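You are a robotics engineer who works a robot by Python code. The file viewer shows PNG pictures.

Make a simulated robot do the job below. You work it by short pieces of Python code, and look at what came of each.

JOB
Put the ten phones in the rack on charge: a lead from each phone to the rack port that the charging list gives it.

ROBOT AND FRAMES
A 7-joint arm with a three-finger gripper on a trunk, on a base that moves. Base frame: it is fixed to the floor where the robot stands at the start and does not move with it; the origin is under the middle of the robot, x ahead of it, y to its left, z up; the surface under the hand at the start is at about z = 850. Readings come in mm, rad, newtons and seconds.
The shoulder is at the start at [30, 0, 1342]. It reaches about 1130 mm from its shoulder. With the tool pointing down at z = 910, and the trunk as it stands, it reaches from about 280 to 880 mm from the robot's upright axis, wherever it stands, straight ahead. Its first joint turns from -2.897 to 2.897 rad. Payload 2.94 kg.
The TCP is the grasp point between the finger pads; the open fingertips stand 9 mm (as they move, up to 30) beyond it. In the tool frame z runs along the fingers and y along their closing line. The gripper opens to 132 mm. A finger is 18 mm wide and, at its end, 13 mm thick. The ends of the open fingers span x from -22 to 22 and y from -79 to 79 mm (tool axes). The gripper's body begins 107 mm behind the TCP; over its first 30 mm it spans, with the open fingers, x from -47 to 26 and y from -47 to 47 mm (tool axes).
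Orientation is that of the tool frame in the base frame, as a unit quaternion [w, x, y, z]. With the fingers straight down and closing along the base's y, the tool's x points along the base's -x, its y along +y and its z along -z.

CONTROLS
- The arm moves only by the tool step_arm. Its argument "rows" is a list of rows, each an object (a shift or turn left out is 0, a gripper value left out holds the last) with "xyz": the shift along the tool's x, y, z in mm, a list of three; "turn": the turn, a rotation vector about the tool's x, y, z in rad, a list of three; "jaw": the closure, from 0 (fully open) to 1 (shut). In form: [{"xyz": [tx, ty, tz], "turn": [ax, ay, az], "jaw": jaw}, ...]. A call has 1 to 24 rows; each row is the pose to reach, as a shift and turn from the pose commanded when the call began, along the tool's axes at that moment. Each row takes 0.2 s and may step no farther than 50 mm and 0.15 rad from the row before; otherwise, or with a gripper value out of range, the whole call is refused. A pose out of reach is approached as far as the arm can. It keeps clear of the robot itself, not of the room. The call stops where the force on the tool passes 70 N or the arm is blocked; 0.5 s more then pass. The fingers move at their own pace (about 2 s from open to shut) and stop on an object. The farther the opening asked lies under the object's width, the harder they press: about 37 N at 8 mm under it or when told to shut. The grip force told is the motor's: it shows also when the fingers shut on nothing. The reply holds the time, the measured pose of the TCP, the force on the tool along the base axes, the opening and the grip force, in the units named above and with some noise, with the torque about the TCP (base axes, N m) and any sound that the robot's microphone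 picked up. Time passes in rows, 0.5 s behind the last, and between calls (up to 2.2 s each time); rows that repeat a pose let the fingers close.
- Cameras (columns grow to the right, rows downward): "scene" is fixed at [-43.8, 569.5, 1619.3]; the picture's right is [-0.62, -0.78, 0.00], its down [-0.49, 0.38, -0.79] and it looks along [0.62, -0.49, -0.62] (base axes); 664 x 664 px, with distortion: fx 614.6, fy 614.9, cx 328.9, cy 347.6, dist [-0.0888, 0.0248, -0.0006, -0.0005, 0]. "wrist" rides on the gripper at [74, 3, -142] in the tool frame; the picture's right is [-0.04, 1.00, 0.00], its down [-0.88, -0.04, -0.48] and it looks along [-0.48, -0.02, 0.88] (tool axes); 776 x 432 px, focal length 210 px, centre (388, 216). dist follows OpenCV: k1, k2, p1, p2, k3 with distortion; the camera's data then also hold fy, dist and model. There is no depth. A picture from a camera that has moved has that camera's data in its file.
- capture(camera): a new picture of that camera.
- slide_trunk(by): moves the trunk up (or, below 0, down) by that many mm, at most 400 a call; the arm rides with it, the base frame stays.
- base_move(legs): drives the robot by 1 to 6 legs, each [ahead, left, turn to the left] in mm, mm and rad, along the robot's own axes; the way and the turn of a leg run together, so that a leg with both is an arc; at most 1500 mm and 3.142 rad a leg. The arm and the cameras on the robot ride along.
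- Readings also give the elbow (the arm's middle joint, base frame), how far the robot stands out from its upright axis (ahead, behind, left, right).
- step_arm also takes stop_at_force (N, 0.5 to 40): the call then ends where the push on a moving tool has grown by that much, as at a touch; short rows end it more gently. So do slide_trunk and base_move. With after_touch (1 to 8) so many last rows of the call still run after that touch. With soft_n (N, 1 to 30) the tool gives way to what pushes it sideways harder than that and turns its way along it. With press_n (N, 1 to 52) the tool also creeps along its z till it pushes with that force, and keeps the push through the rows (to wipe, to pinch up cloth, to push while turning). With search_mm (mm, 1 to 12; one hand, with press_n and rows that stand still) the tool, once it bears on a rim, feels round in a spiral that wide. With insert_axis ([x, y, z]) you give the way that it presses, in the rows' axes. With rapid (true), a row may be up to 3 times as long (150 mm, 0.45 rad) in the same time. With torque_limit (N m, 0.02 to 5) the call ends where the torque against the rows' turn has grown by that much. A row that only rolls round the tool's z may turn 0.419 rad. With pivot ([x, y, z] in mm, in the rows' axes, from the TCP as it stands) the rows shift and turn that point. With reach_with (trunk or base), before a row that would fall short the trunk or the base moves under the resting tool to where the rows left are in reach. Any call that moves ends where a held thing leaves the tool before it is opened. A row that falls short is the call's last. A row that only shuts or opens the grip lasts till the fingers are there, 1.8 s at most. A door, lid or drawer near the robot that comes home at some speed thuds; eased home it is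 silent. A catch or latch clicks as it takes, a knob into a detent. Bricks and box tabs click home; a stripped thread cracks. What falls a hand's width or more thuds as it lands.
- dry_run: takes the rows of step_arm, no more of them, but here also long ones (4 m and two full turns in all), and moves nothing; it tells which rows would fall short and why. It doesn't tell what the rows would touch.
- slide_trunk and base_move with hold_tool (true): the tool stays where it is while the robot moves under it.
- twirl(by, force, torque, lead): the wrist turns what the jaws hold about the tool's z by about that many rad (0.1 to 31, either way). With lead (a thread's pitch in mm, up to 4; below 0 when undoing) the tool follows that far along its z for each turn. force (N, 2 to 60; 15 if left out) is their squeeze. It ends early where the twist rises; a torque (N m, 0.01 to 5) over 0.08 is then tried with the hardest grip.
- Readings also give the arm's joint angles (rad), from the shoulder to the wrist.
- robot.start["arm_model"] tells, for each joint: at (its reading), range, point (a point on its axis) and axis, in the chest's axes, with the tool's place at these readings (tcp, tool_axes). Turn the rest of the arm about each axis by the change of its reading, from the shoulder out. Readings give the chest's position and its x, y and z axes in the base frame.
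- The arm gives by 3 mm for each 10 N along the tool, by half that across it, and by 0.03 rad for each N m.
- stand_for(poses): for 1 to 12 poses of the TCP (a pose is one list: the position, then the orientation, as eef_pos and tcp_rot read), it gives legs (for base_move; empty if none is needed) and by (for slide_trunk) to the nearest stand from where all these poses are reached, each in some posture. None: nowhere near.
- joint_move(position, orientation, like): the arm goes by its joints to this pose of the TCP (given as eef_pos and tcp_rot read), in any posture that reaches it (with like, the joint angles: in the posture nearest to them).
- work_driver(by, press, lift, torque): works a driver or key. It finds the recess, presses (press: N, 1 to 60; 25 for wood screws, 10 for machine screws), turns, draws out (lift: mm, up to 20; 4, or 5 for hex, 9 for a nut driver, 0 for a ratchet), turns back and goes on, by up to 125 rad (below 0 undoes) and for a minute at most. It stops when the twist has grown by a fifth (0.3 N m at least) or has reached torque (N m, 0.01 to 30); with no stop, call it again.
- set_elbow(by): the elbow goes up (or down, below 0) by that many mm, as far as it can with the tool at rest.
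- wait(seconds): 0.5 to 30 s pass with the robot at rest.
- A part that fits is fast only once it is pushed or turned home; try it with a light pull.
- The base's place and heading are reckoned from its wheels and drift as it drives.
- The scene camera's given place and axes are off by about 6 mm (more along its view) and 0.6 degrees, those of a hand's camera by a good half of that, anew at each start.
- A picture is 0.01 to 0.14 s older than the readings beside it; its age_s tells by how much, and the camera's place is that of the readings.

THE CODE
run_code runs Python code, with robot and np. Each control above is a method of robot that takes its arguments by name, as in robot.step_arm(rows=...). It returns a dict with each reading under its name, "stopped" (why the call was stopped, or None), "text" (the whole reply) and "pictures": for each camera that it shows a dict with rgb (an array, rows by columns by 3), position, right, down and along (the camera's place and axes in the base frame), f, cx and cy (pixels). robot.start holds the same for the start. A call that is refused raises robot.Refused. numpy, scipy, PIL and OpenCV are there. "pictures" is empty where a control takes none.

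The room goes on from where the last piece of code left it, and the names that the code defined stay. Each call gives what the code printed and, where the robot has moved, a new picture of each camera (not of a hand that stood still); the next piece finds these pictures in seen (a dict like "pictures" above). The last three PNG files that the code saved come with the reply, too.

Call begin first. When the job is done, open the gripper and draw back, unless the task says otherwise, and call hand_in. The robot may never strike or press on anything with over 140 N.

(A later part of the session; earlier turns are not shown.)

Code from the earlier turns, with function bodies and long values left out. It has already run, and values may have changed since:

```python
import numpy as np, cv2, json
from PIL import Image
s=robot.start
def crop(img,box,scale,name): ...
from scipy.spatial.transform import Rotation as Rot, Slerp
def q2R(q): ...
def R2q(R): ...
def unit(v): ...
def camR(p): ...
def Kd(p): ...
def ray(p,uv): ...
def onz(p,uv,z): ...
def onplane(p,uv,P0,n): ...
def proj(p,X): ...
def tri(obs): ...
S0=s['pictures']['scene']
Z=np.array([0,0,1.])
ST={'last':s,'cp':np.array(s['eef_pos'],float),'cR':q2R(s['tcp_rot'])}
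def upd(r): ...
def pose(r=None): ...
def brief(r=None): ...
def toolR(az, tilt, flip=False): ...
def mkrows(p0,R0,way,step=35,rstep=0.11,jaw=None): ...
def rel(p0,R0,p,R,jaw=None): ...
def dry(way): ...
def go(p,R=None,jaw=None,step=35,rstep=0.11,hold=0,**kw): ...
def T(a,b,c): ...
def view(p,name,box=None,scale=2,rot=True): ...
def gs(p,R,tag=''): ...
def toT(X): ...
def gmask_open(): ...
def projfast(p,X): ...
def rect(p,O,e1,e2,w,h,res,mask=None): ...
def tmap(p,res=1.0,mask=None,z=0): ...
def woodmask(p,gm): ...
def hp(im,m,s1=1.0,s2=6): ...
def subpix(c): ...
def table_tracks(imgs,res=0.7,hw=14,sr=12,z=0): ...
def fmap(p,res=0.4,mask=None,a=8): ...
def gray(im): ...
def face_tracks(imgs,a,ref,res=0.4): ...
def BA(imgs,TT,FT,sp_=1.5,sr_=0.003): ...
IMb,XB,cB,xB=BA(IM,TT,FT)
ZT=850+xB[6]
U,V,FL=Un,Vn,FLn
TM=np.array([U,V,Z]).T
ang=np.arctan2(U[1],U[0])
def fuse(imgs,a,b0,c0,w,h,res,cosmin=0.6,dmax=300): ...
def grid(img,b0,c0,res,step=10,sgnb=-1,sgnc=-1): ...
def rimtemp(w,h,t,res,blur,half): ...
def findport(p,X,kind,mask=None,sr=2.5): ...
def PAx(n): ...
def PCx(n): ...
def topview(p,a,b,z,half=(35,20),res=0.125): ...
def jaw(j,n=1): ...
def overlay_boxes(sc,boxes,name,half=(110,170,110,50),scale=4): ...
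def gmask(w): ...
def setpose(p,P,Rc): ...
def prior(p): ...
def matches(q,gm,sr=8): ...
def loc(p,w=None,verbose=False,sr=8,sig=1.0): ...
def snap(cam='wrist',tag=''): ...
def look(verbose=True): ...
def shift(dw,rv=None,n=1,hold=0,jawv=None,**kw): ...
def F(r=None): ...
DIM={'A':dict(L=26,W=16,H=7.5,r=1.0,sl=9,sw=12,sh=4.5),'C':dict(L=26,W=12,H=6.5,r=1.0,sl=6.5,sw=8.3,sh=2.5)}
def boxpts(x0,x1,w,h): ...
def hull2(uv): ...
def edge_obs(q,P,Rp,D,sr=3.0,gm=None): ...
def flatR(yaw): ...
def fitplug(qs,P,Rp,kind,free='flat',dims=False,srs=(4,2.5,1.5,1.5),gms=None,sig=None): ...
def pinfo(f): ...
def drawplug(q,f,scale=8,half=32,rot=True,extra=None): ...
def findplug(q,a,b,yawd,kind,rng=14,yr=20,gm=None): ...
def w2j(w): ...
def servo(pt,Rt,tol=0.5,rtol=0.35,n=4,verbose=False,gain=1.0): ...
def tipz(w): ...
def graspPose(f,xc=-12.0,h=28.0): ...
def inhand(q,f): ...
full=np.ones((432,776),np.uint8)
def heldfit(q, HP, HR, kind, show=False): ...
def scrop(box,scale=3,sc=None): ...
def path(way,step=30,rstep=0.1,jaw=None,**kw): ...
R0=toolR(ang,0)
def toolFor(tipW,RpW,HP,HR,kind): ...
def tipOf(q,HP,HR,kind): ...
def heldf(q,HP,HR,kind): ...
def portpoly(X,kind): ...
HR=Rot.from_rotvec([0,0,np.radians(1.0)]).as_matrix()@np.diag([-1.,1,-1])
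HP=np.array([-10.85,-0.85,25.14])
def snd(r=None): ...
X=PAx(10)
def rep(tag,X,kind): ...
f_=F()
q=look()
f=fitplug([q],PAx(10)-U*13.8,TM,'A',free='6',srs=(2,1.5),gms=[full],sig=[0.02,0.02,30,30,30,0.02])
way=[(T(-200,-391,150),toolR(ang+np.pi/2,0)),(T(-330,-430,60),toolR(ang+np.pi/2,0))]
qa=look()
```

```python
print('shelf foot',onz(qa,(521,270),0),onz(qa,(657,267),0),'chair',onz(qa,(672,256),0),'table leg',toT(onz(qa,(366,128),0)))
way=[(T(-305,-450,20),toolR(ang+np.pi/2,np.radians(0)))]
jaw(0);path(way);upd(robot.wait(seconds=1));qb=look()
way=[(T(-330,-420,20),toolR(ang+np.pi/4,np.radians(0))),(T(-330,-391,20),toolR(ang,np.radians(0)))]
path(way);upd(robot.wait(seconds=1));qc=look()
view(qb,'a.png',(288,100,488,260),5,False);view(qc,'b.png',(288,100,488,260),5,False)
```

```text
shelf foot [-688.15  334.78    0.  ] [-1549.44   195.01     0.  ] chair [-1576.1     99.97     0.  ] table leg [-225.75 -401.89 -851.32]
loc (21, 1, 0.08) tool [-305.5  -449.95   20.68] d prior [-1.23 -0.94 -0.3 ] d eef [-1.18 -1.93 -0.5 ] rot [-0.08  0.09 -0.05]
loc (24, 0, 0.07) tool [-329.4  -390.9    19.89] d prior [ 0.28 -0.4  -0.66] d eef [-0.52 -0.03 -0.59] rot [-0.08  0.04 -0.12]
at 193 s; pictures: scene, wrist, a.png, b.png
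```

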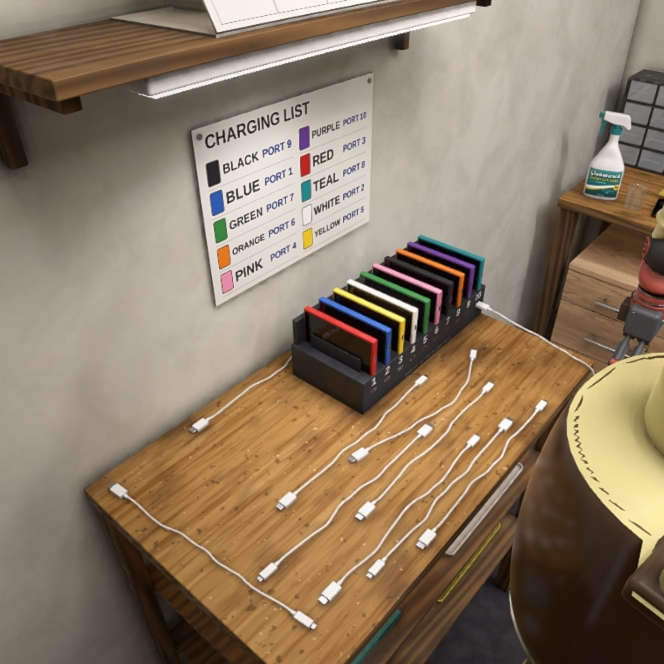

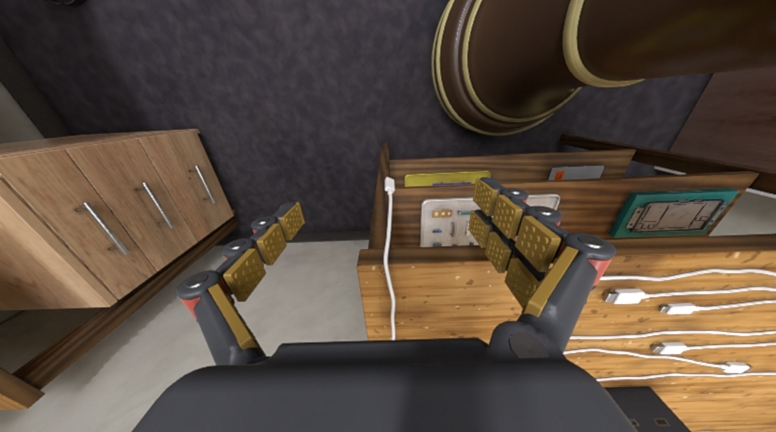

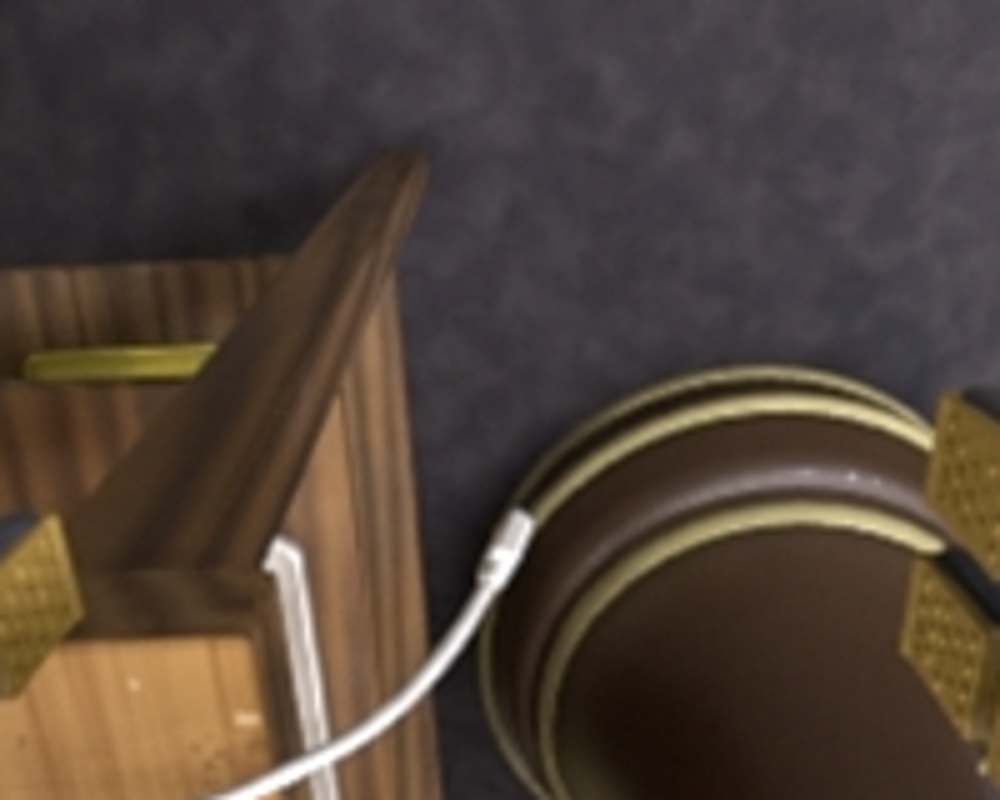

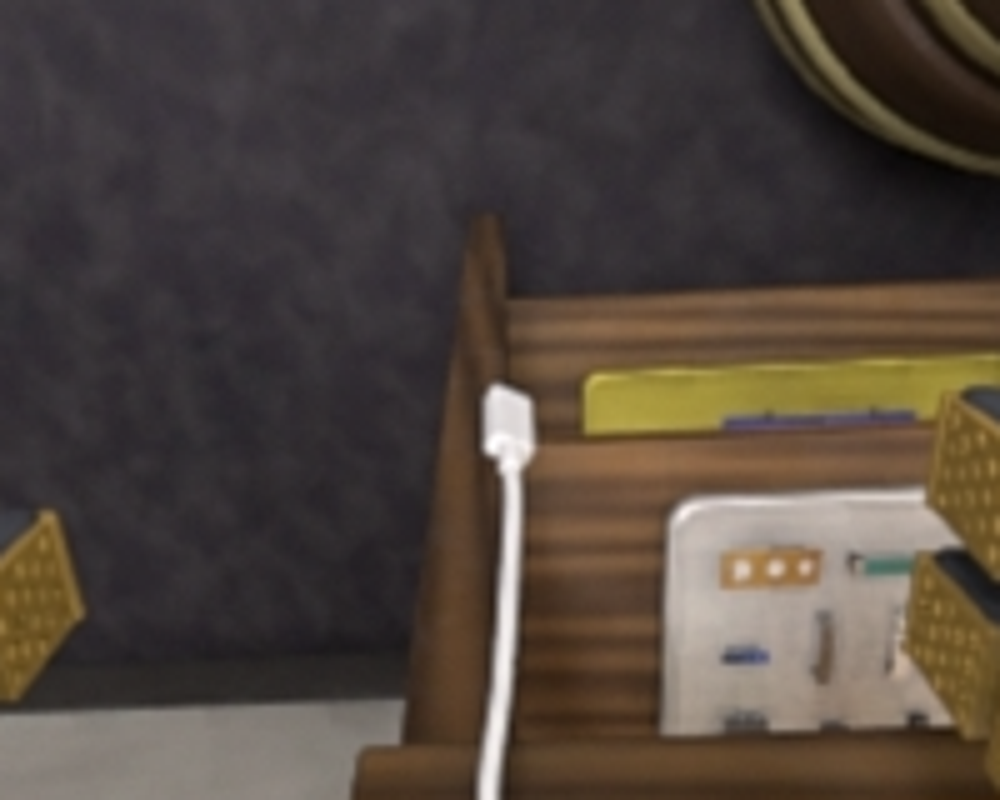

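```python
Xc,e=tri([(qa,(372,190)),(qb,(288+505/5-0.5,100+550/5-0.5)),(qc,(288+508/5-0.5,100+423/5-0.5))]);print(toT(Xc),e)
def hangR(pitchd,rolld,yawd=180):
    Rp=flatR(np.radians(yawd))@Rot.from_euler('YX',[pitchd,rolld],degrees=True).as_matrix();return Rp
best=None
for roll in (-40,-20,0,20,40):
    f=fitplug([qa,qb,qc],Xc,hangR(75,roll),'C',free='6',srs=(3,2,1.5,1.2),gms=[full]*3,sig=[0.02,0.02,0.02,0.05,0.05,0.05]);print(roll,pinfo(f))
    if best is None or f['rms']<best['rms']: best=f
Image.fromarray(np.hstack([drawplug(q,best,12,20,False) for q in (qa,qb,qc)])).save('a.png')
```

```text
[-305.69 -388.8  -104.4 ] [array([-0., -1.]), array([0.5, 0.5]), array([0.6, 0.6])]
-40 P [-305.96 -389.51 -104.67] yaw -179.2 pitch -74.9 roll 21.6 n 69/3 med 0.10 grow -0.01
-20 P [-305.96 -389.51 -104.67] yaw -179.4 pitch -74.9 roll 21.6 n 69/3 med 0.11 grow -0.01
0 P [-305.97 -389.51 -104.67] yaw -179.6 pitch -75.0 roll 21.5 n 69/3 med 0.10 grow -0.01
20 P [-305.93 -389.51 -104.64] yaw -179.8 pitch -74.9 roll 21.6 n 70/3 med 0.09 grow -0.00
40 P [-305.9  -389.47 -104.81] yaw 177.6 pitch -78.1 roll 27.3 n 68/3 med 0.09 grow 0.15
at 193 s; pictures: a.png
```

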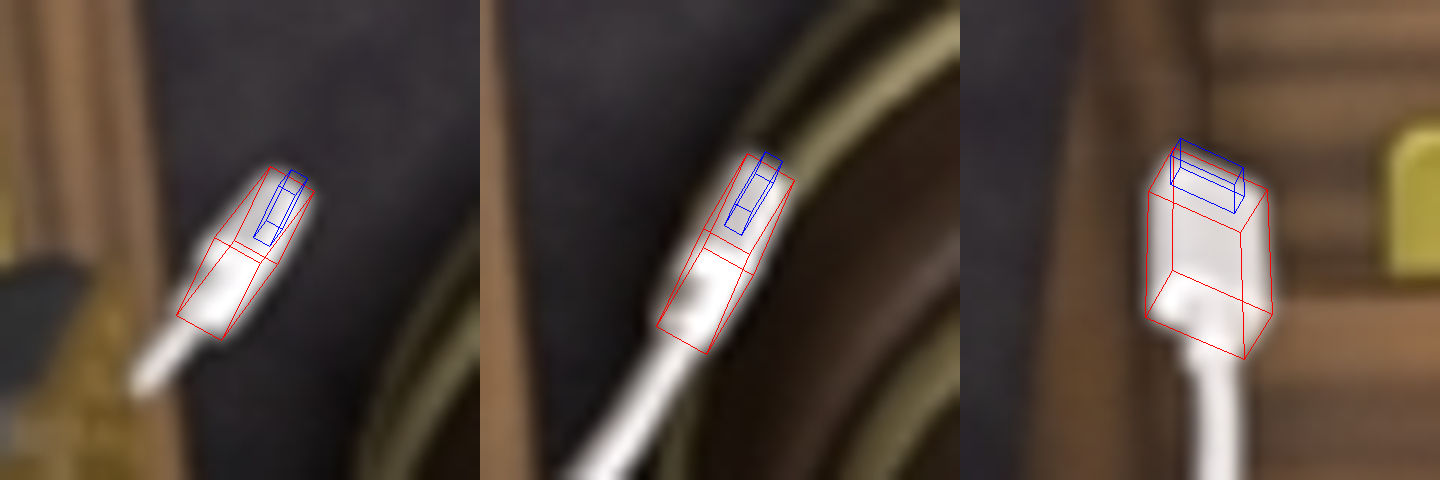

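```python
def survey(poses,name='a.png',box=(240,440,880,560),res=0.55):
    a0,b0,w,h=box;acc=0;wt=0;qs=[]
    for p,Rt in poses:
        if p is not None: path([(p,Rt)]);upd(robot.wait(seconds=0.5))
        q=look(False);qs.append(q)
        im,m,d=rect(q,T(a0,b0,4),-V,-U,int(w/res),int(h/res),res,gmask(q['w']))
        g=T(a0,b0,4)-np.arange(m.shape[1])[None,:,None]*res*V-np.arange(m.shape[0])[:,None,None]*res*U
        ww=m*(200/np.linalg.norm(g-q['position'],axis=-1))**14
        acc=acc+im*ww[...,None];wt=wt+ww
    Image.fromarray(grid(acc/np.maximum(wt,1e-30)[...,None],b0,a0,res,20)).save(name);return qs
path([(T(-300,-391,150),R0),(T(-100,-300,170),R0)],jaw=w2j(24))
QS=survey([(T(-60,-220,130),R0),(T(-60,0,130),R0),(T(-60,230,130),R0),(T(100,250,130),R0)])
```

```text
at 206 s; pictures: scene, wrist, a.png
```

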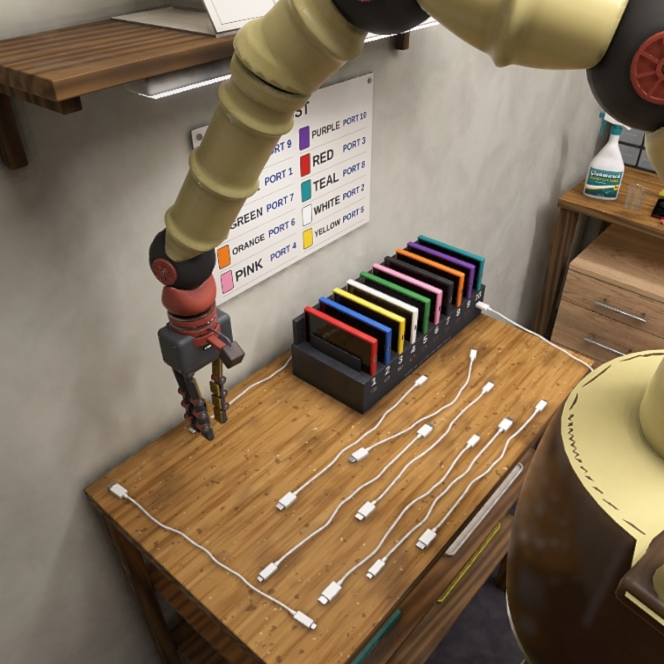

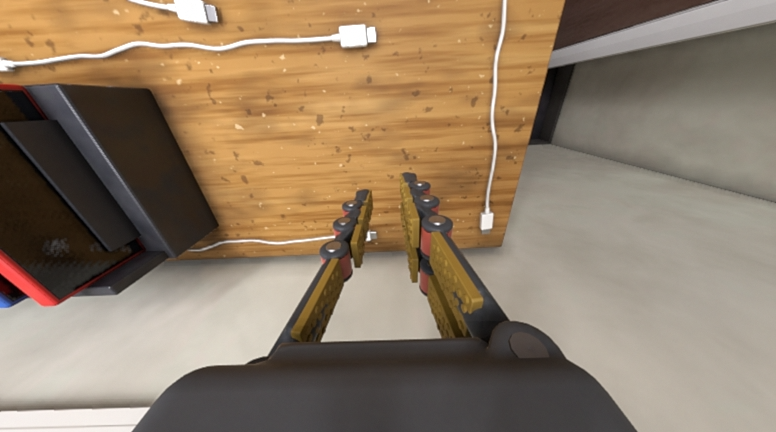

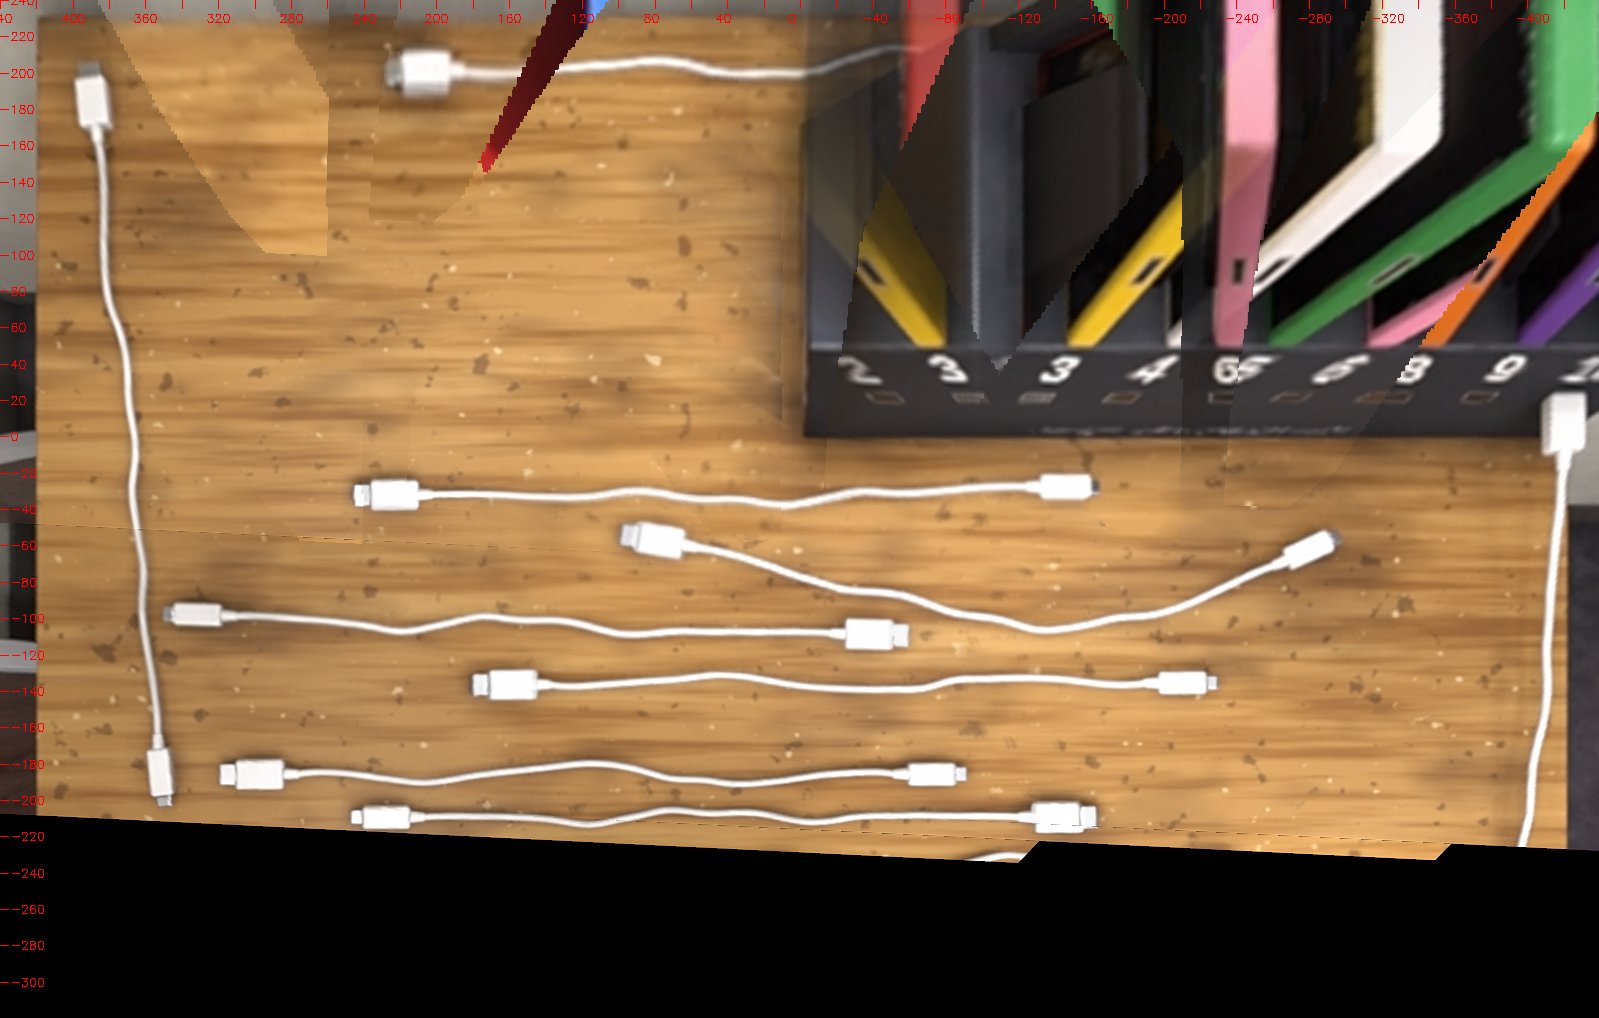

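```python
path([(T(-40,200,130),R0)])
sc=snap('scene')
q5=[q for q in IMb if q['tag']=='c5'][0];q0_=IMb[0]
print('poster LL',[toT(tri([(S0,(217,305)),(q0_,(573,362))])[0])])
print('table back corner',toT(onz(S0,(84,489),ZT)))
for uv in [(217,305),(192,130),(373,71),(0,42),(110,16),(12,168),(0,95),(400,49)]:
    print(uv,toT(onplane(S0,uv,T(238,0,0),U)))
crop(S0['rgb'],(0,0,500,180),3,'a.png')
```

```text
poster LL [array([191.61, 113.21, 262.34])]
table back corner [215.86 426.81   0.  ]
(217, 305) [238.   104.71 176.5 ]
(192, 130) [238.   108.72 478.79]
(373, 71) [ 238.   -306.21  482.82]
(0, 42) [238.   342.19 636.04]
(110, 16) [238.   205.78 641.49]
(12, 168) [238.   369.01 503.83]
(0, 95) [238.   358.17 584.28]
(400, 49) [ 238.   -386.96  508.58]
at 208 s; pictures: scene, wrist, a.png
```

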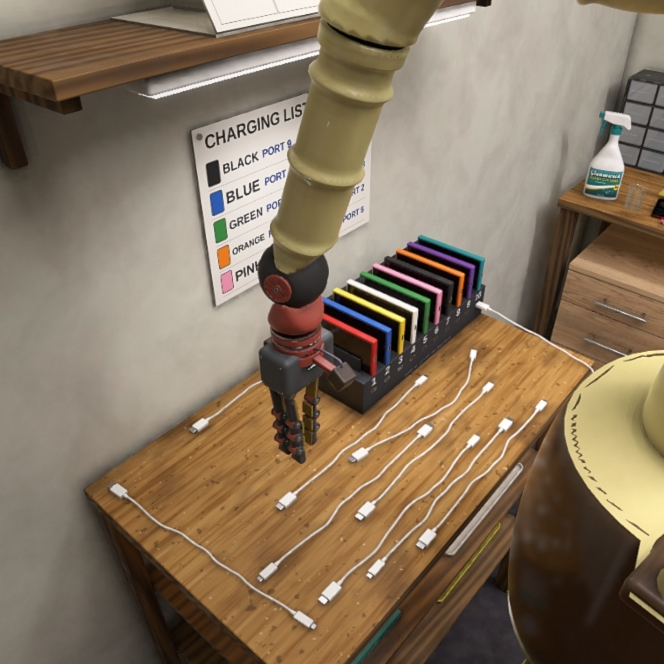

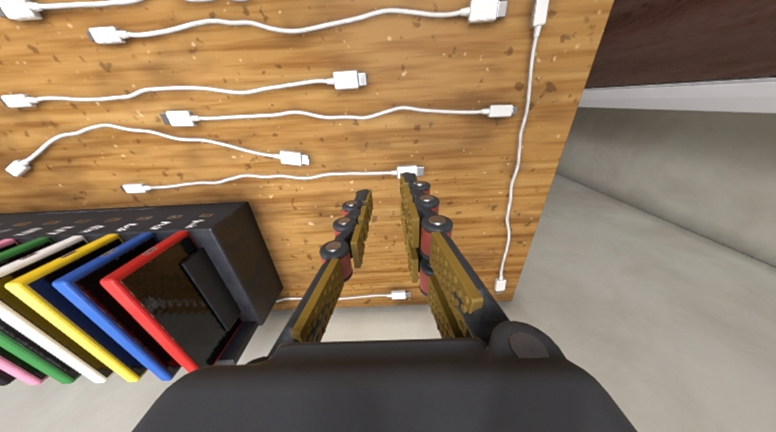

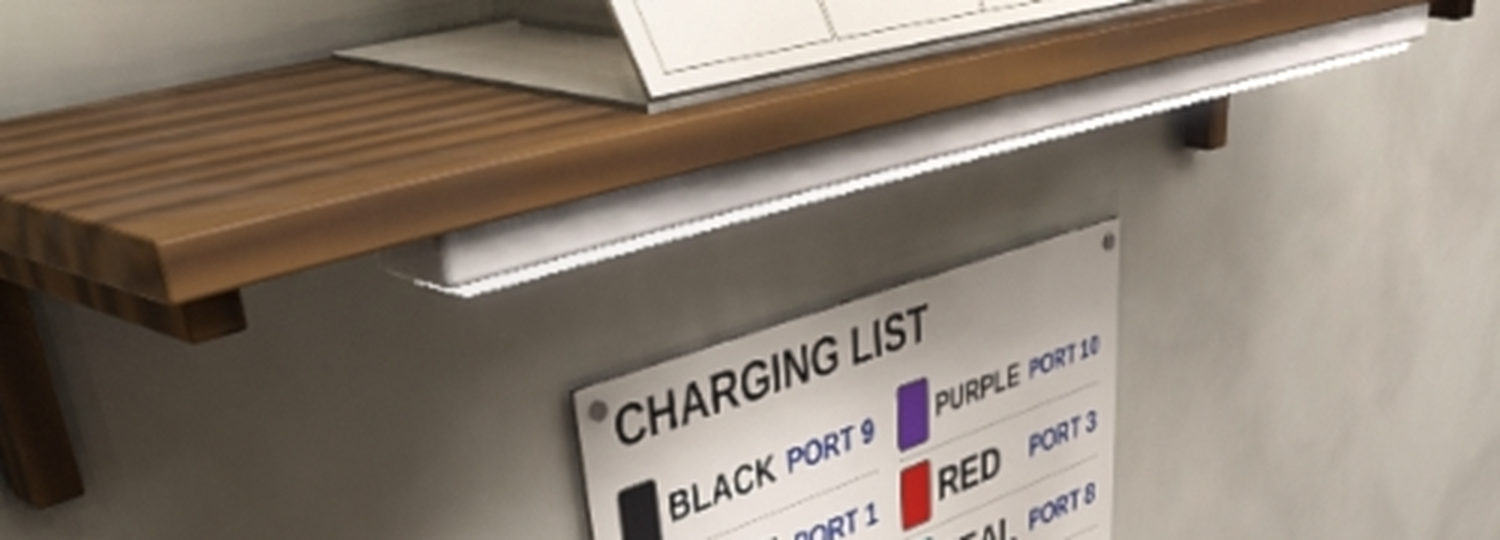

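```python
for uv in [(53,81),(400,2)]: print(toT(onz(S0,uv,ZT+638)))
# wall: poster corners from two hand views
AM=s['arm_model'];AP=np.array(AM['point']);AX=np.array([unit(a) for a in AM['axis']]);AT=np.array(AM['at']);RNG=np.array(AM['range'])
def fk(qj,chest=None):
    Rr=np.eye(3);t=np.zeros(3);pts=[];axs=[]
    for i in range(7):
        pts.append(Rr@AP[i]+t);axs.append(Rr@AX[i]);Ri=Rot.from_rotvec(AX[i]*(qj[i]-AT[i])).as_matrix()
        t=Rr@(AP[i]-Ri@AP[i])+t;Rr=Rr@Ri
    c=np.array(ST['last']['chest position']) if chest is None else chest
    Cx=np.array(ST['last']['chest axes']).T
    return Cx@(Rr@np.array(AM['tcp'])+t)+c,Cx@Rr@np.array(AM['tool_axes']).T,np.array(pts)@Cx.T+c,np.array(axs)@Cx.T
p_,R_,pts,_=fk(ST['last']['joint angles']);print(p_-pose()[0],np.degrees(Rot.from_matrix(R_@pose()[1].T).as_rotvec()));print(toT(pts),ST['last']['elbow'],pts[3])
```

```text
[ 30.57 390.93 638.  ]
[  45.79 -108.96  638.  ]
[-2.47  1.3   2.5 ] [ 0.05 -0.31 -0.11]
[[-508.11   60.2   332.28]
 [-507.93   60.88  510.29]
 [-411.57   90.65  709.81]
 [-206.1   152.87  784.84]
 [-129.1   175.63  671.97]
 [ -45.91  199.82  404.98]
 [ -45.26  199.92  334.98]] [311.9, 141.1, 1635.6] [ 311.15  149.39 1636.16]
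at 208 s; pictures: none, as the robot has not moved
```

```python
def shelfclear():
    pts=toT(fk(ST['last']['joint angles'])[2]);seg=np.vstack([np.linspace(pts[3],pts[4],8),np.linspace(pts[4],pts[5],12),np.linspace(pts[5],pts[6],4)])
    lo=np.array([28,-480,588]);hi=np.array([260,400,900]);d=np.linalg.norm(np.maximum(0,np.maximum(lo-seg,seg-hi)),axis=1);return d.min()-55
def footprint(q,p,Rt,w):
    out=[]
    for (x0,x1,y0,y1) in [(-23,23,w/2,w/2+12.5),(-10,10,-w/2-12.5,-w/2)]:
        O=p+Rt[:,0]*x0+Rt[:,1]*y0;O[2]=ZT+2.5
        im,m,_=rect(q,O,Rt[:,0],Rt[:,1],int((x1-x0)/0.5),int((y1-y0)/0.5),0.5,gmask(q['w']));im=im.astype(float)
        out.append(int(((im.min(-1)>0.75*im.max(-1))&(im.min(-1)>140)&m).sum()))
    return out
HR_A=Rot.from_rotvec([0,0,np.radians(1.0)]).as_matrix()@np.diag([-1.,1,-1])
def pickA(a,b,yawd,w=22.5,kind='A',xc=-11.7,force=False):
    global HP,HR,IMS
    f=dict(P=T(a,b,3.75),R=flatR(np.radians(yawd)));p,Rt=graspPose(f,h=75)
    p0,Rs=pose();hi=max(110,toT(p0)[2]);mid=p0.copy();mid[2]=ZT+hi;ph=p-Rt[:,0]*30;ph2=ph.copy();ph2[2]=ZT+min(hi,130)
    r=path([(mid,Rs),(ph2,Rt),(ph,Rt)],jaw=w2j(w));upd(robot.wait(seconds=0.5))
    assert np.linalg.norm(pose()[0]-ph)<10,'short'
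    q1=look(False);f=findplug(q1,a,b,yawd,kind);print('found %.2f'%f['score'],pinfo(f),q1['n'],'j',ST['last']['joint angles'],'shelf %.0f'%shelfclear())
    IMS=[drawplug(q1,f,7,36)];assert f['score']>0.85,'no plug'
    p,Rt=graspPose(f,xc,39);p=p+Rt[:,1]*0.6;fp=footprint(q1,p,Rt,w);print('footprint',fp);assert force or max(fp)<25,'blocked'
    q=servo(p,Rt,(0.7,0.7,1.5),0.6,n=3)
    p[2]=ZT+tipz(w)+0.3;q=servo(p,Rt,(0.7,0.7,0.55),0.6,n=4);upd(robot.wait(seconds=0.5));print('down',(q['pt']-p)@Rt,F())
    assert F()[2]<6 and q['pt'][2]-p[2]<1.2,'not down'
    jaw(w2j(DIM[kind]['W']-8.5));r=upd(robot.wait(seconds=0.5));q3=look(False)
    x0=inhand(q3,f)[0];HP=np.array([x0[0],-0.85,q3['pt'][2]-ZT-DIM[kind]['H']/2]);HR=HR_A.copy()
    f1=fitplug([q3],q3['pt']+q3['Rt']@HP,q3['Rt']@HR,kind,srs=(2,1.5,1.2),gms=[full])
    if f1 is not None:
        h1,r1=inhand(q3,f1);print('in hand pre',x0,'post',h1,'yaw %.1f'%np.degrees(np.arctan2(-r1[1,0],-r1[0,0])),f1['n'],'w',r['gripper_width'],r['gripper_force'],F())
        if abs(h1[0]-HP[0])<1.5: HP[0]=0.5*(HP[0]+h1[0])
    IMS.append(drawplug(q3,heldf(q3,HP,HR,kind),7,36))
    assert abs(r['gripper_width']-DIM[kind]['W'])<1,'bad width'
    shift(Z*25,n=2)
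def show(ims,name='a.png'):
    h=max(i.shape[0] for i in ims);Image.fromarray(np.hstack([np.pad(i,((0,h-i.shape[0]),(0,0),(0,0))) for i in ims])).save(name)
pickA(-57,77,83);show(IMS)
```

```text
found 0.95 P [-57.27  78.05   3.75] yaw 80.8 pitch 0.0 roll 0.0 n 45/1 med 0.12 grow -0.11 (119, 0, 0.12) j [-0.26, 0.536, 0.67, 1.756, 0.005, 0.178, -1.372] shelf 71
footprint [0, 0]
down [0.54 0.11 0.16] [-0.17  0.18 -0.02]
in hand pre [-11.92  -1.01  24.76] post [-11.55  -0.93  24.76] yaw 1.0 41 w 16.1 26.0 [-0.15  0.11 -0.27]
at 218 s; pictures: scene, wrist, a.png
```

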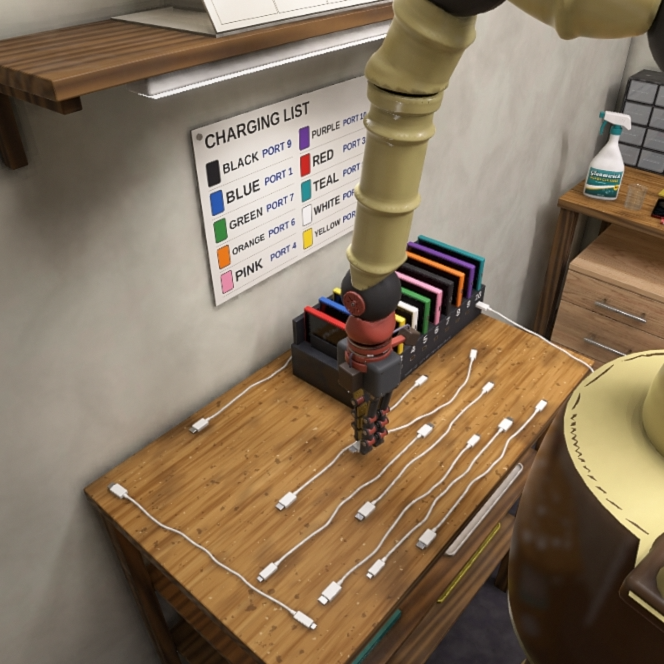

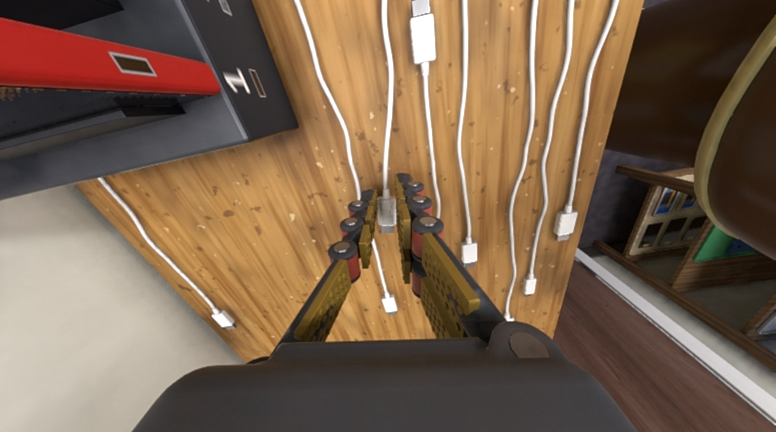

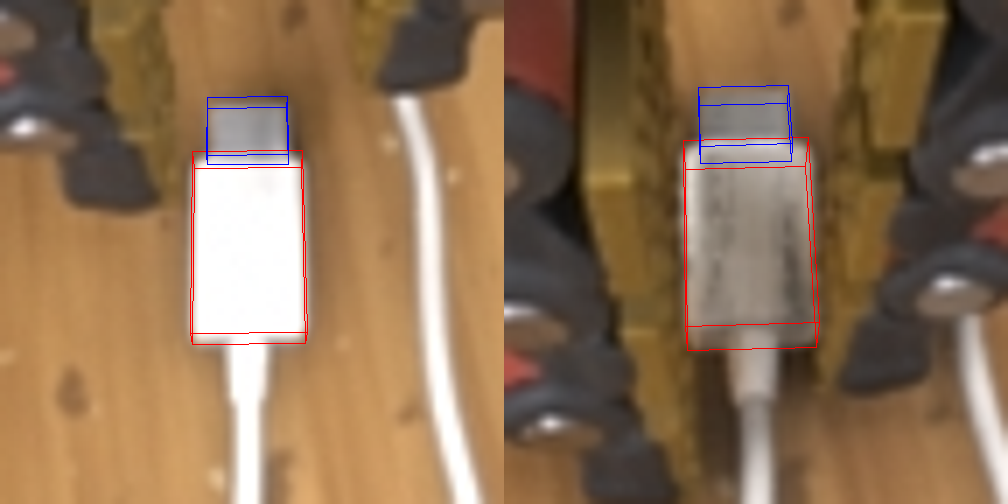

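```python
def carryA(n,cend,amin=-90):
    p0,Rs=pose();t0=toT(p0);c=np.array([cend[0],cend[1],0.]);d=unit([t0[0]-c[0],t0[1]-c[1],0]);top=c+d*90;top[0]=min(top[0],amin);top[2]=430
    rb=np.array(ST['last']['chest position'][:2]);P=T(*top);v=P[:2]-rb
    if np.linalg.norm(v)<400: P[:2]=rb+unit(v)*400
    b=toT(PAx(n))[1];P2=T(-235,b,430);Pm=(P+P2)/2;v=Pm[:2]-rb
    if np.linalg.norm(v)<400: Pm[:2]=rb+unit(v)*400
    Rm=Slerp([0,1],Rot.from_matrix([Rs,R0]))(0.5).as_matrix()
    way=[(P,Rs),(Pm,Rm),(P2,R0)];t=dry(way);assert 'every row' in t,t
    path(way[:1],step=20);print('shelf %.0f'%shelfclear(),end=' ');path(way[1:],step=22);upd(robot.wait(seconds=2))
    assert ST['last']['gripper_width']>15
    path([(T(-235,b,280),R0),(T(-150,b,230),R0),(T(-75,b,130),R0),(T(-48,b,68),R0)],step=20)
def feed(X,kind,depth,fmax=15,flat=8,verbose=False,nmax=30):
    q=look(False);e=toT(tipOf(q,HP,HR,kind))-toT(X);snap_=False;log=[];stall=0
    for i in range(nmax):
        f_=F() if i else np.zeros(3);cor=np.array([1.2 if e[0]<1.5 or kind=='A' else 1.0,0,0.])
        if e[0]<-0.3 and f_[0]>-1: cor[1:]=-0.7*e[1:]
        else: cor[1:]=[0.08*f_[1],0.12*f_[2]]
        r=shift(TM@cor,hold=2);q=look(False);e=toT(tipOf(q,HP,HR,kind))-toT(X);f_=F();sn=snd()
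        log.append('%.1f(%.1f,%.1f):%.0f%s'%(*e,-f_[0],' '+str(sn) if sn else ''))
        if any('snap' in x for x in sn): snap_=True
        if r['stopped'] or np.abs(f_[1:]).max()>flat: break
        if -f_[0]>(fmax if e[0]>2.0 else 6): break
    print(' '.join(log),'F',f_);return snap_,e,q
def release(X,kind,w,pull=2.0):
    e0=toT(tipOf(look(False),HP,HR,kind))-toT(X)
    for i in range(12):
        f_=F();shift(TM@np.array([-np.clip(0.12*(pull+1-f_[0]),0.5,1.5),0.08*f_[1],0.15*f_[2]]),hold=2)
        if F()[0]>pull: break
    e=toT(tipOf(look(False),HP,HR,kind))-toT(X);print('pull',F(),'depth %.2f -> %.2f'%(e0[0],e[0]),snd())
    f_=F();shift(TM@np.array([0.15*f_[0]+0.4,0.1*f_[1],0.2*f_[2]]),hold=2)
    jaw(w2j(w));print('open',F(),snd());return e
def insertA(n):
    global IMS
    X=PAx(n);pt,Rt=toolFor(X-U*3,TM,HP,HR,'A')
    q=servo(pt,Rt,(1.0,0.4,0.4),0.5,n=6);print('aimed',toT(tipOf(q,HP,HR,'A'))-toT(X),q['n'])
    IMS=[drawplug(q,heldf(q,HP,HR,'A'),7,36,extra=[portpoly(X,'A')])]
    ok,e,q=feed(X,'A',9.5)
    IMS.append(drawplug(q,heldf(q,HP,HR,'A'),7,36));show(IMS)
    assert ok and e[0]>8.5,'not home'
    release(X,'A',21.5)
    shift(Z*25-U*5,n=2);q=look(False)
    f=fitplug([q],X-U*12.7,TM,'A',free='6',srs=(2,1.5),gms=[full],sig=[0.02,0.02,30,30,30,0.02]);print('port',n,pinfo(f))
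    IMS.append(drawplug(q,f,7,36));show(IMS)
    path([(T(-75,toT(X)[1],150),R0)])
carryA(9,(-62,-280));insertA(9)
```

```text
shelf 70 aimed [-3.14 -0.13  0.66] (89, 5, 0.15)
-2.8(0.8,0.8):0 -1.1(0.1,0.7):-0 -0.3(-1.2,-0.6):0 1.3(0.1,0.1):1 1.8(0.3,0.1):1 2.6(0.4,0.1):2 3.2(0.3,0.1):3 4.0(0.4,0.1):5 4.7(0.4,0.0):7 5.1(0.4,0.1):8 5.8(0.4,0.0):10 8.2(0.4,-0.0):8 8.9(0.4,0.0):8 ['heard: snap'] 9.0(0.4,-0.0):8 10.0(0.4,-0.1):9 10.0(0.5,-0.0):10 10.1(0.5,-0.0):14 10.1(0.5,-0.2):18 F [-17.81  -2.01   2.29]
pull [ 3.11  1.63 -1.57] depth 10.14 -> 10.07 []
open [ 0.54  0.62 -0.61] []
port 9 P [ -12.93 -350.73   42.  ] yaw 0.7 pitch -0.0 roll -0.0 n 53/1 med 0.11 grow 0.07
at 266 s; pictures: scene, wrist, a.png
```

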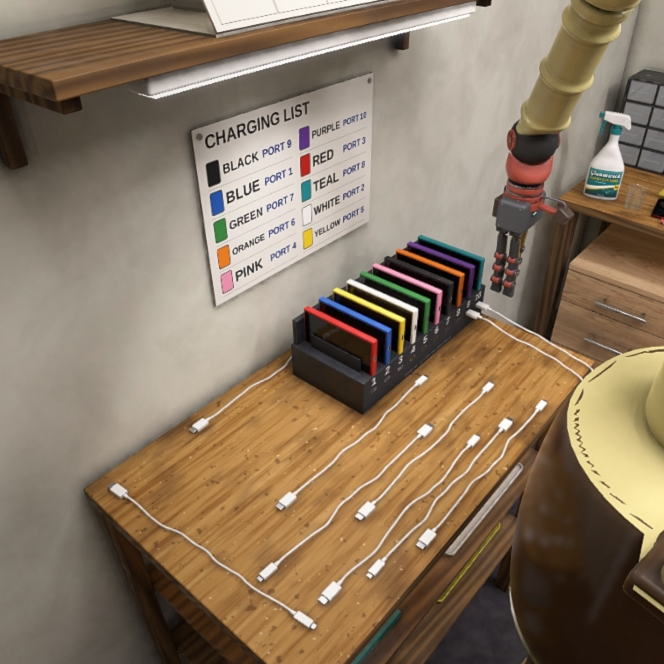

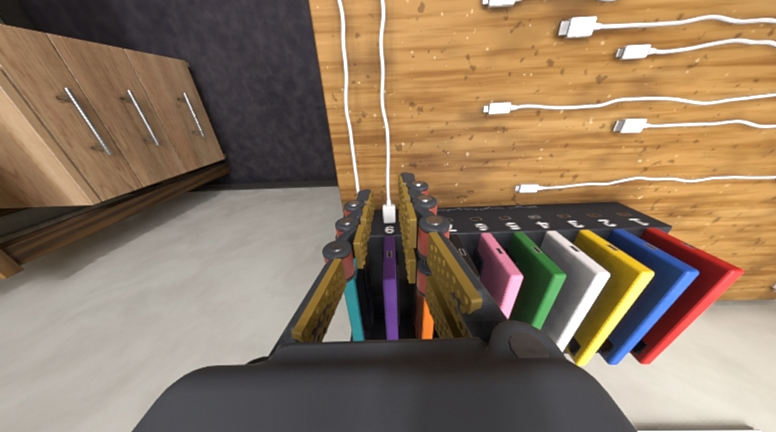

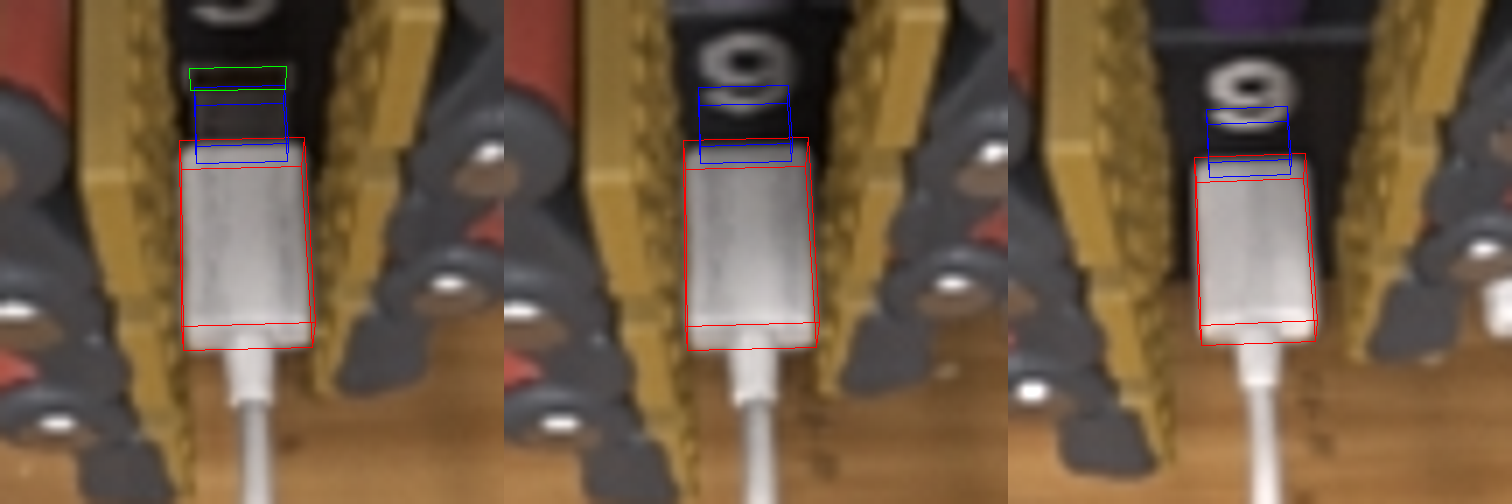

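```python
f=findplug([q for q in IMb if q['tag']=='d8'][0],-237,148,90,'A');print(f['score'],pinfo(f))
p,Rt=graspPose(f,h=28);print(dry([(T(-120,-100,150),toolR(ang+0.8,0)),(p+Z*100,Rt),(p,Rt)]))
path([(T(-120,-100,150),toolR(ang+0.8,0))])
pickA(*toT(f['P'])[:2],90);show(IMS,'b.png')
carryA(8,(-236,-240));insertA(8)
```

```text
0.96396846 P [-235.5   139.99    3.75] yaw 90.5 pitch 0.0 roll 0.0 n 61/1 med 0.11 grow -0.19
every row is in reach
found 0.92 P [-235.69  141.15    3.75] yaw 90.6 pitch 0.0 roll 0.0 n 47/1 med 0.14 grow -0.04 (125, 0, 0.09) j [-0.536, 0.33, 0.927, 1.998, 0.0, -0.113, -1.206] shelf 179
footprint [0, 123]
Traceback (most recent call last):
  File "code41", line 5, in <module>
    pickA(*toT(f['P'])[:2],90);show(IMS,'b.png')
    ~~~~~^^^^^^^^^^^^^^^^^^^^^
  File "code39", line 21, in pickA
    p,Rt=graspPose(f,xc,39);p=p+Rt[:,1]*0.6;fp=footprint(q1,p,Rt,w);print('footprint',fp);assert force or max(fp)<25,'blocked'
                                                                                                 ^^^^^^^^^^^^^^^^^^^
AssertionError: blocked
at 273 s; pictures: scene, wrist
```

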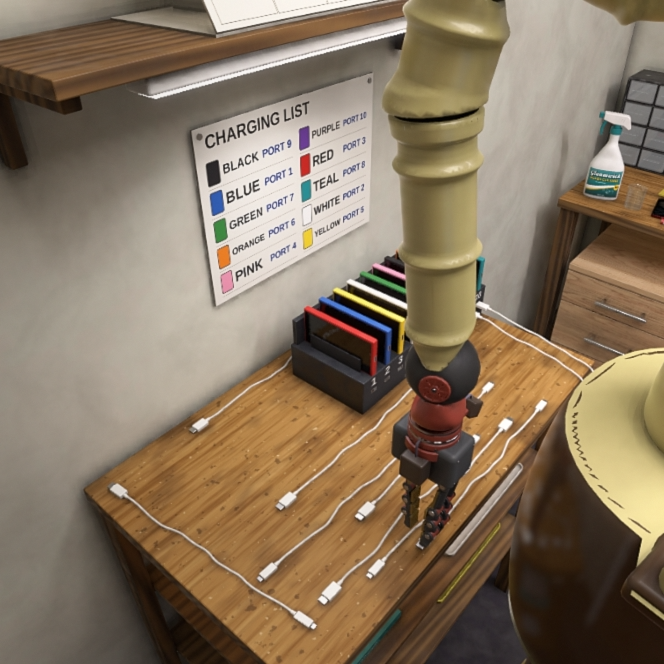

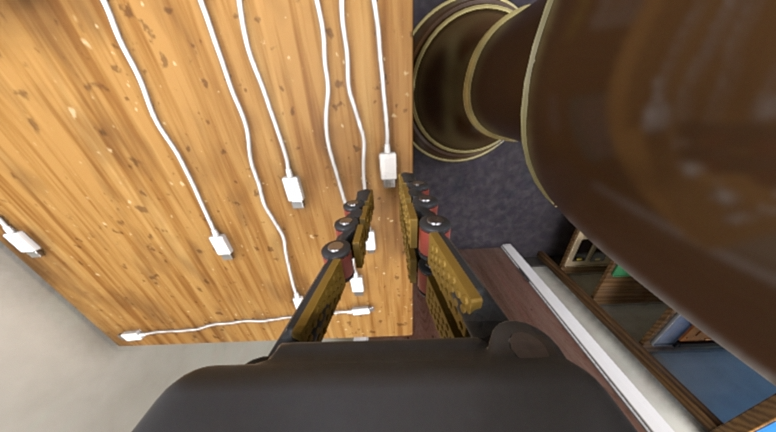

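```python
pickA(-235.7,141,90.6,w=20.5,force=True);show(IMS,'b.png')
carryA(8,(-236,-240));insertA(8)
```

```text
found 0.94 P [-235.67  140.68    3.75] yaw 90.3 pitch 0.0 roll 0.0 n 54/1 med 0.09 grow -0.12 (127, 0, 0.09) j [-0.548, 0.298, 0.913, 2.037, 0.024, -0.108, -1.241] shelf 187
footprint [0, 52]
down [-0.13 -0.53 -0.22] [-0.86 -2.91  4.87]
in hand pre [-11.22   0.66  24.19] post [-11.5   -0.86  24.19] yaw 0.5 41 w 16.0 25.0 [-0.34 -0.56  3.95]
shelf 184 aimed [-2.62 -0.07 -0.04] (86, 6, 0.12)
-2.1(0.3,-1.0):0 -1.0(0.2,0.2):0 0.8(-0.2,-0.1):0 1.8(-0.3,-0.1):2 2.2(-0.8,-0.2):2 2.9(-0.6,-0.2):4 3.3(-0.4,-0.2):5 4.4(-0.2,-0.2):7 5.1(-0.1,-0.1):8 5.8(0.2,-0.2):10 8.6(0.2,-0.3):8 ['heard: snap'] 9.6(0.2,-0.3):8 9.8(0.2,-0.3):10 9.8(0.2,-0.3):10 9.9(0.2,-0.3):12 10.0(0.2,-0.3):15 F [-15.05  -1.55   3.42]
pull [ 2.28  1.75 -2.11] depth 9.96 -> 9.94 []
open [ 0.17  0.05 -0.29] []
port 8 P [ -12.96 -310.7    42.  ] yaw 0.7 pitch -0.0 roll 0.0 n 54/1 med 0.11 grow 0.04
at 327 s; pictures: scene, wrist, b.png, a.png
```

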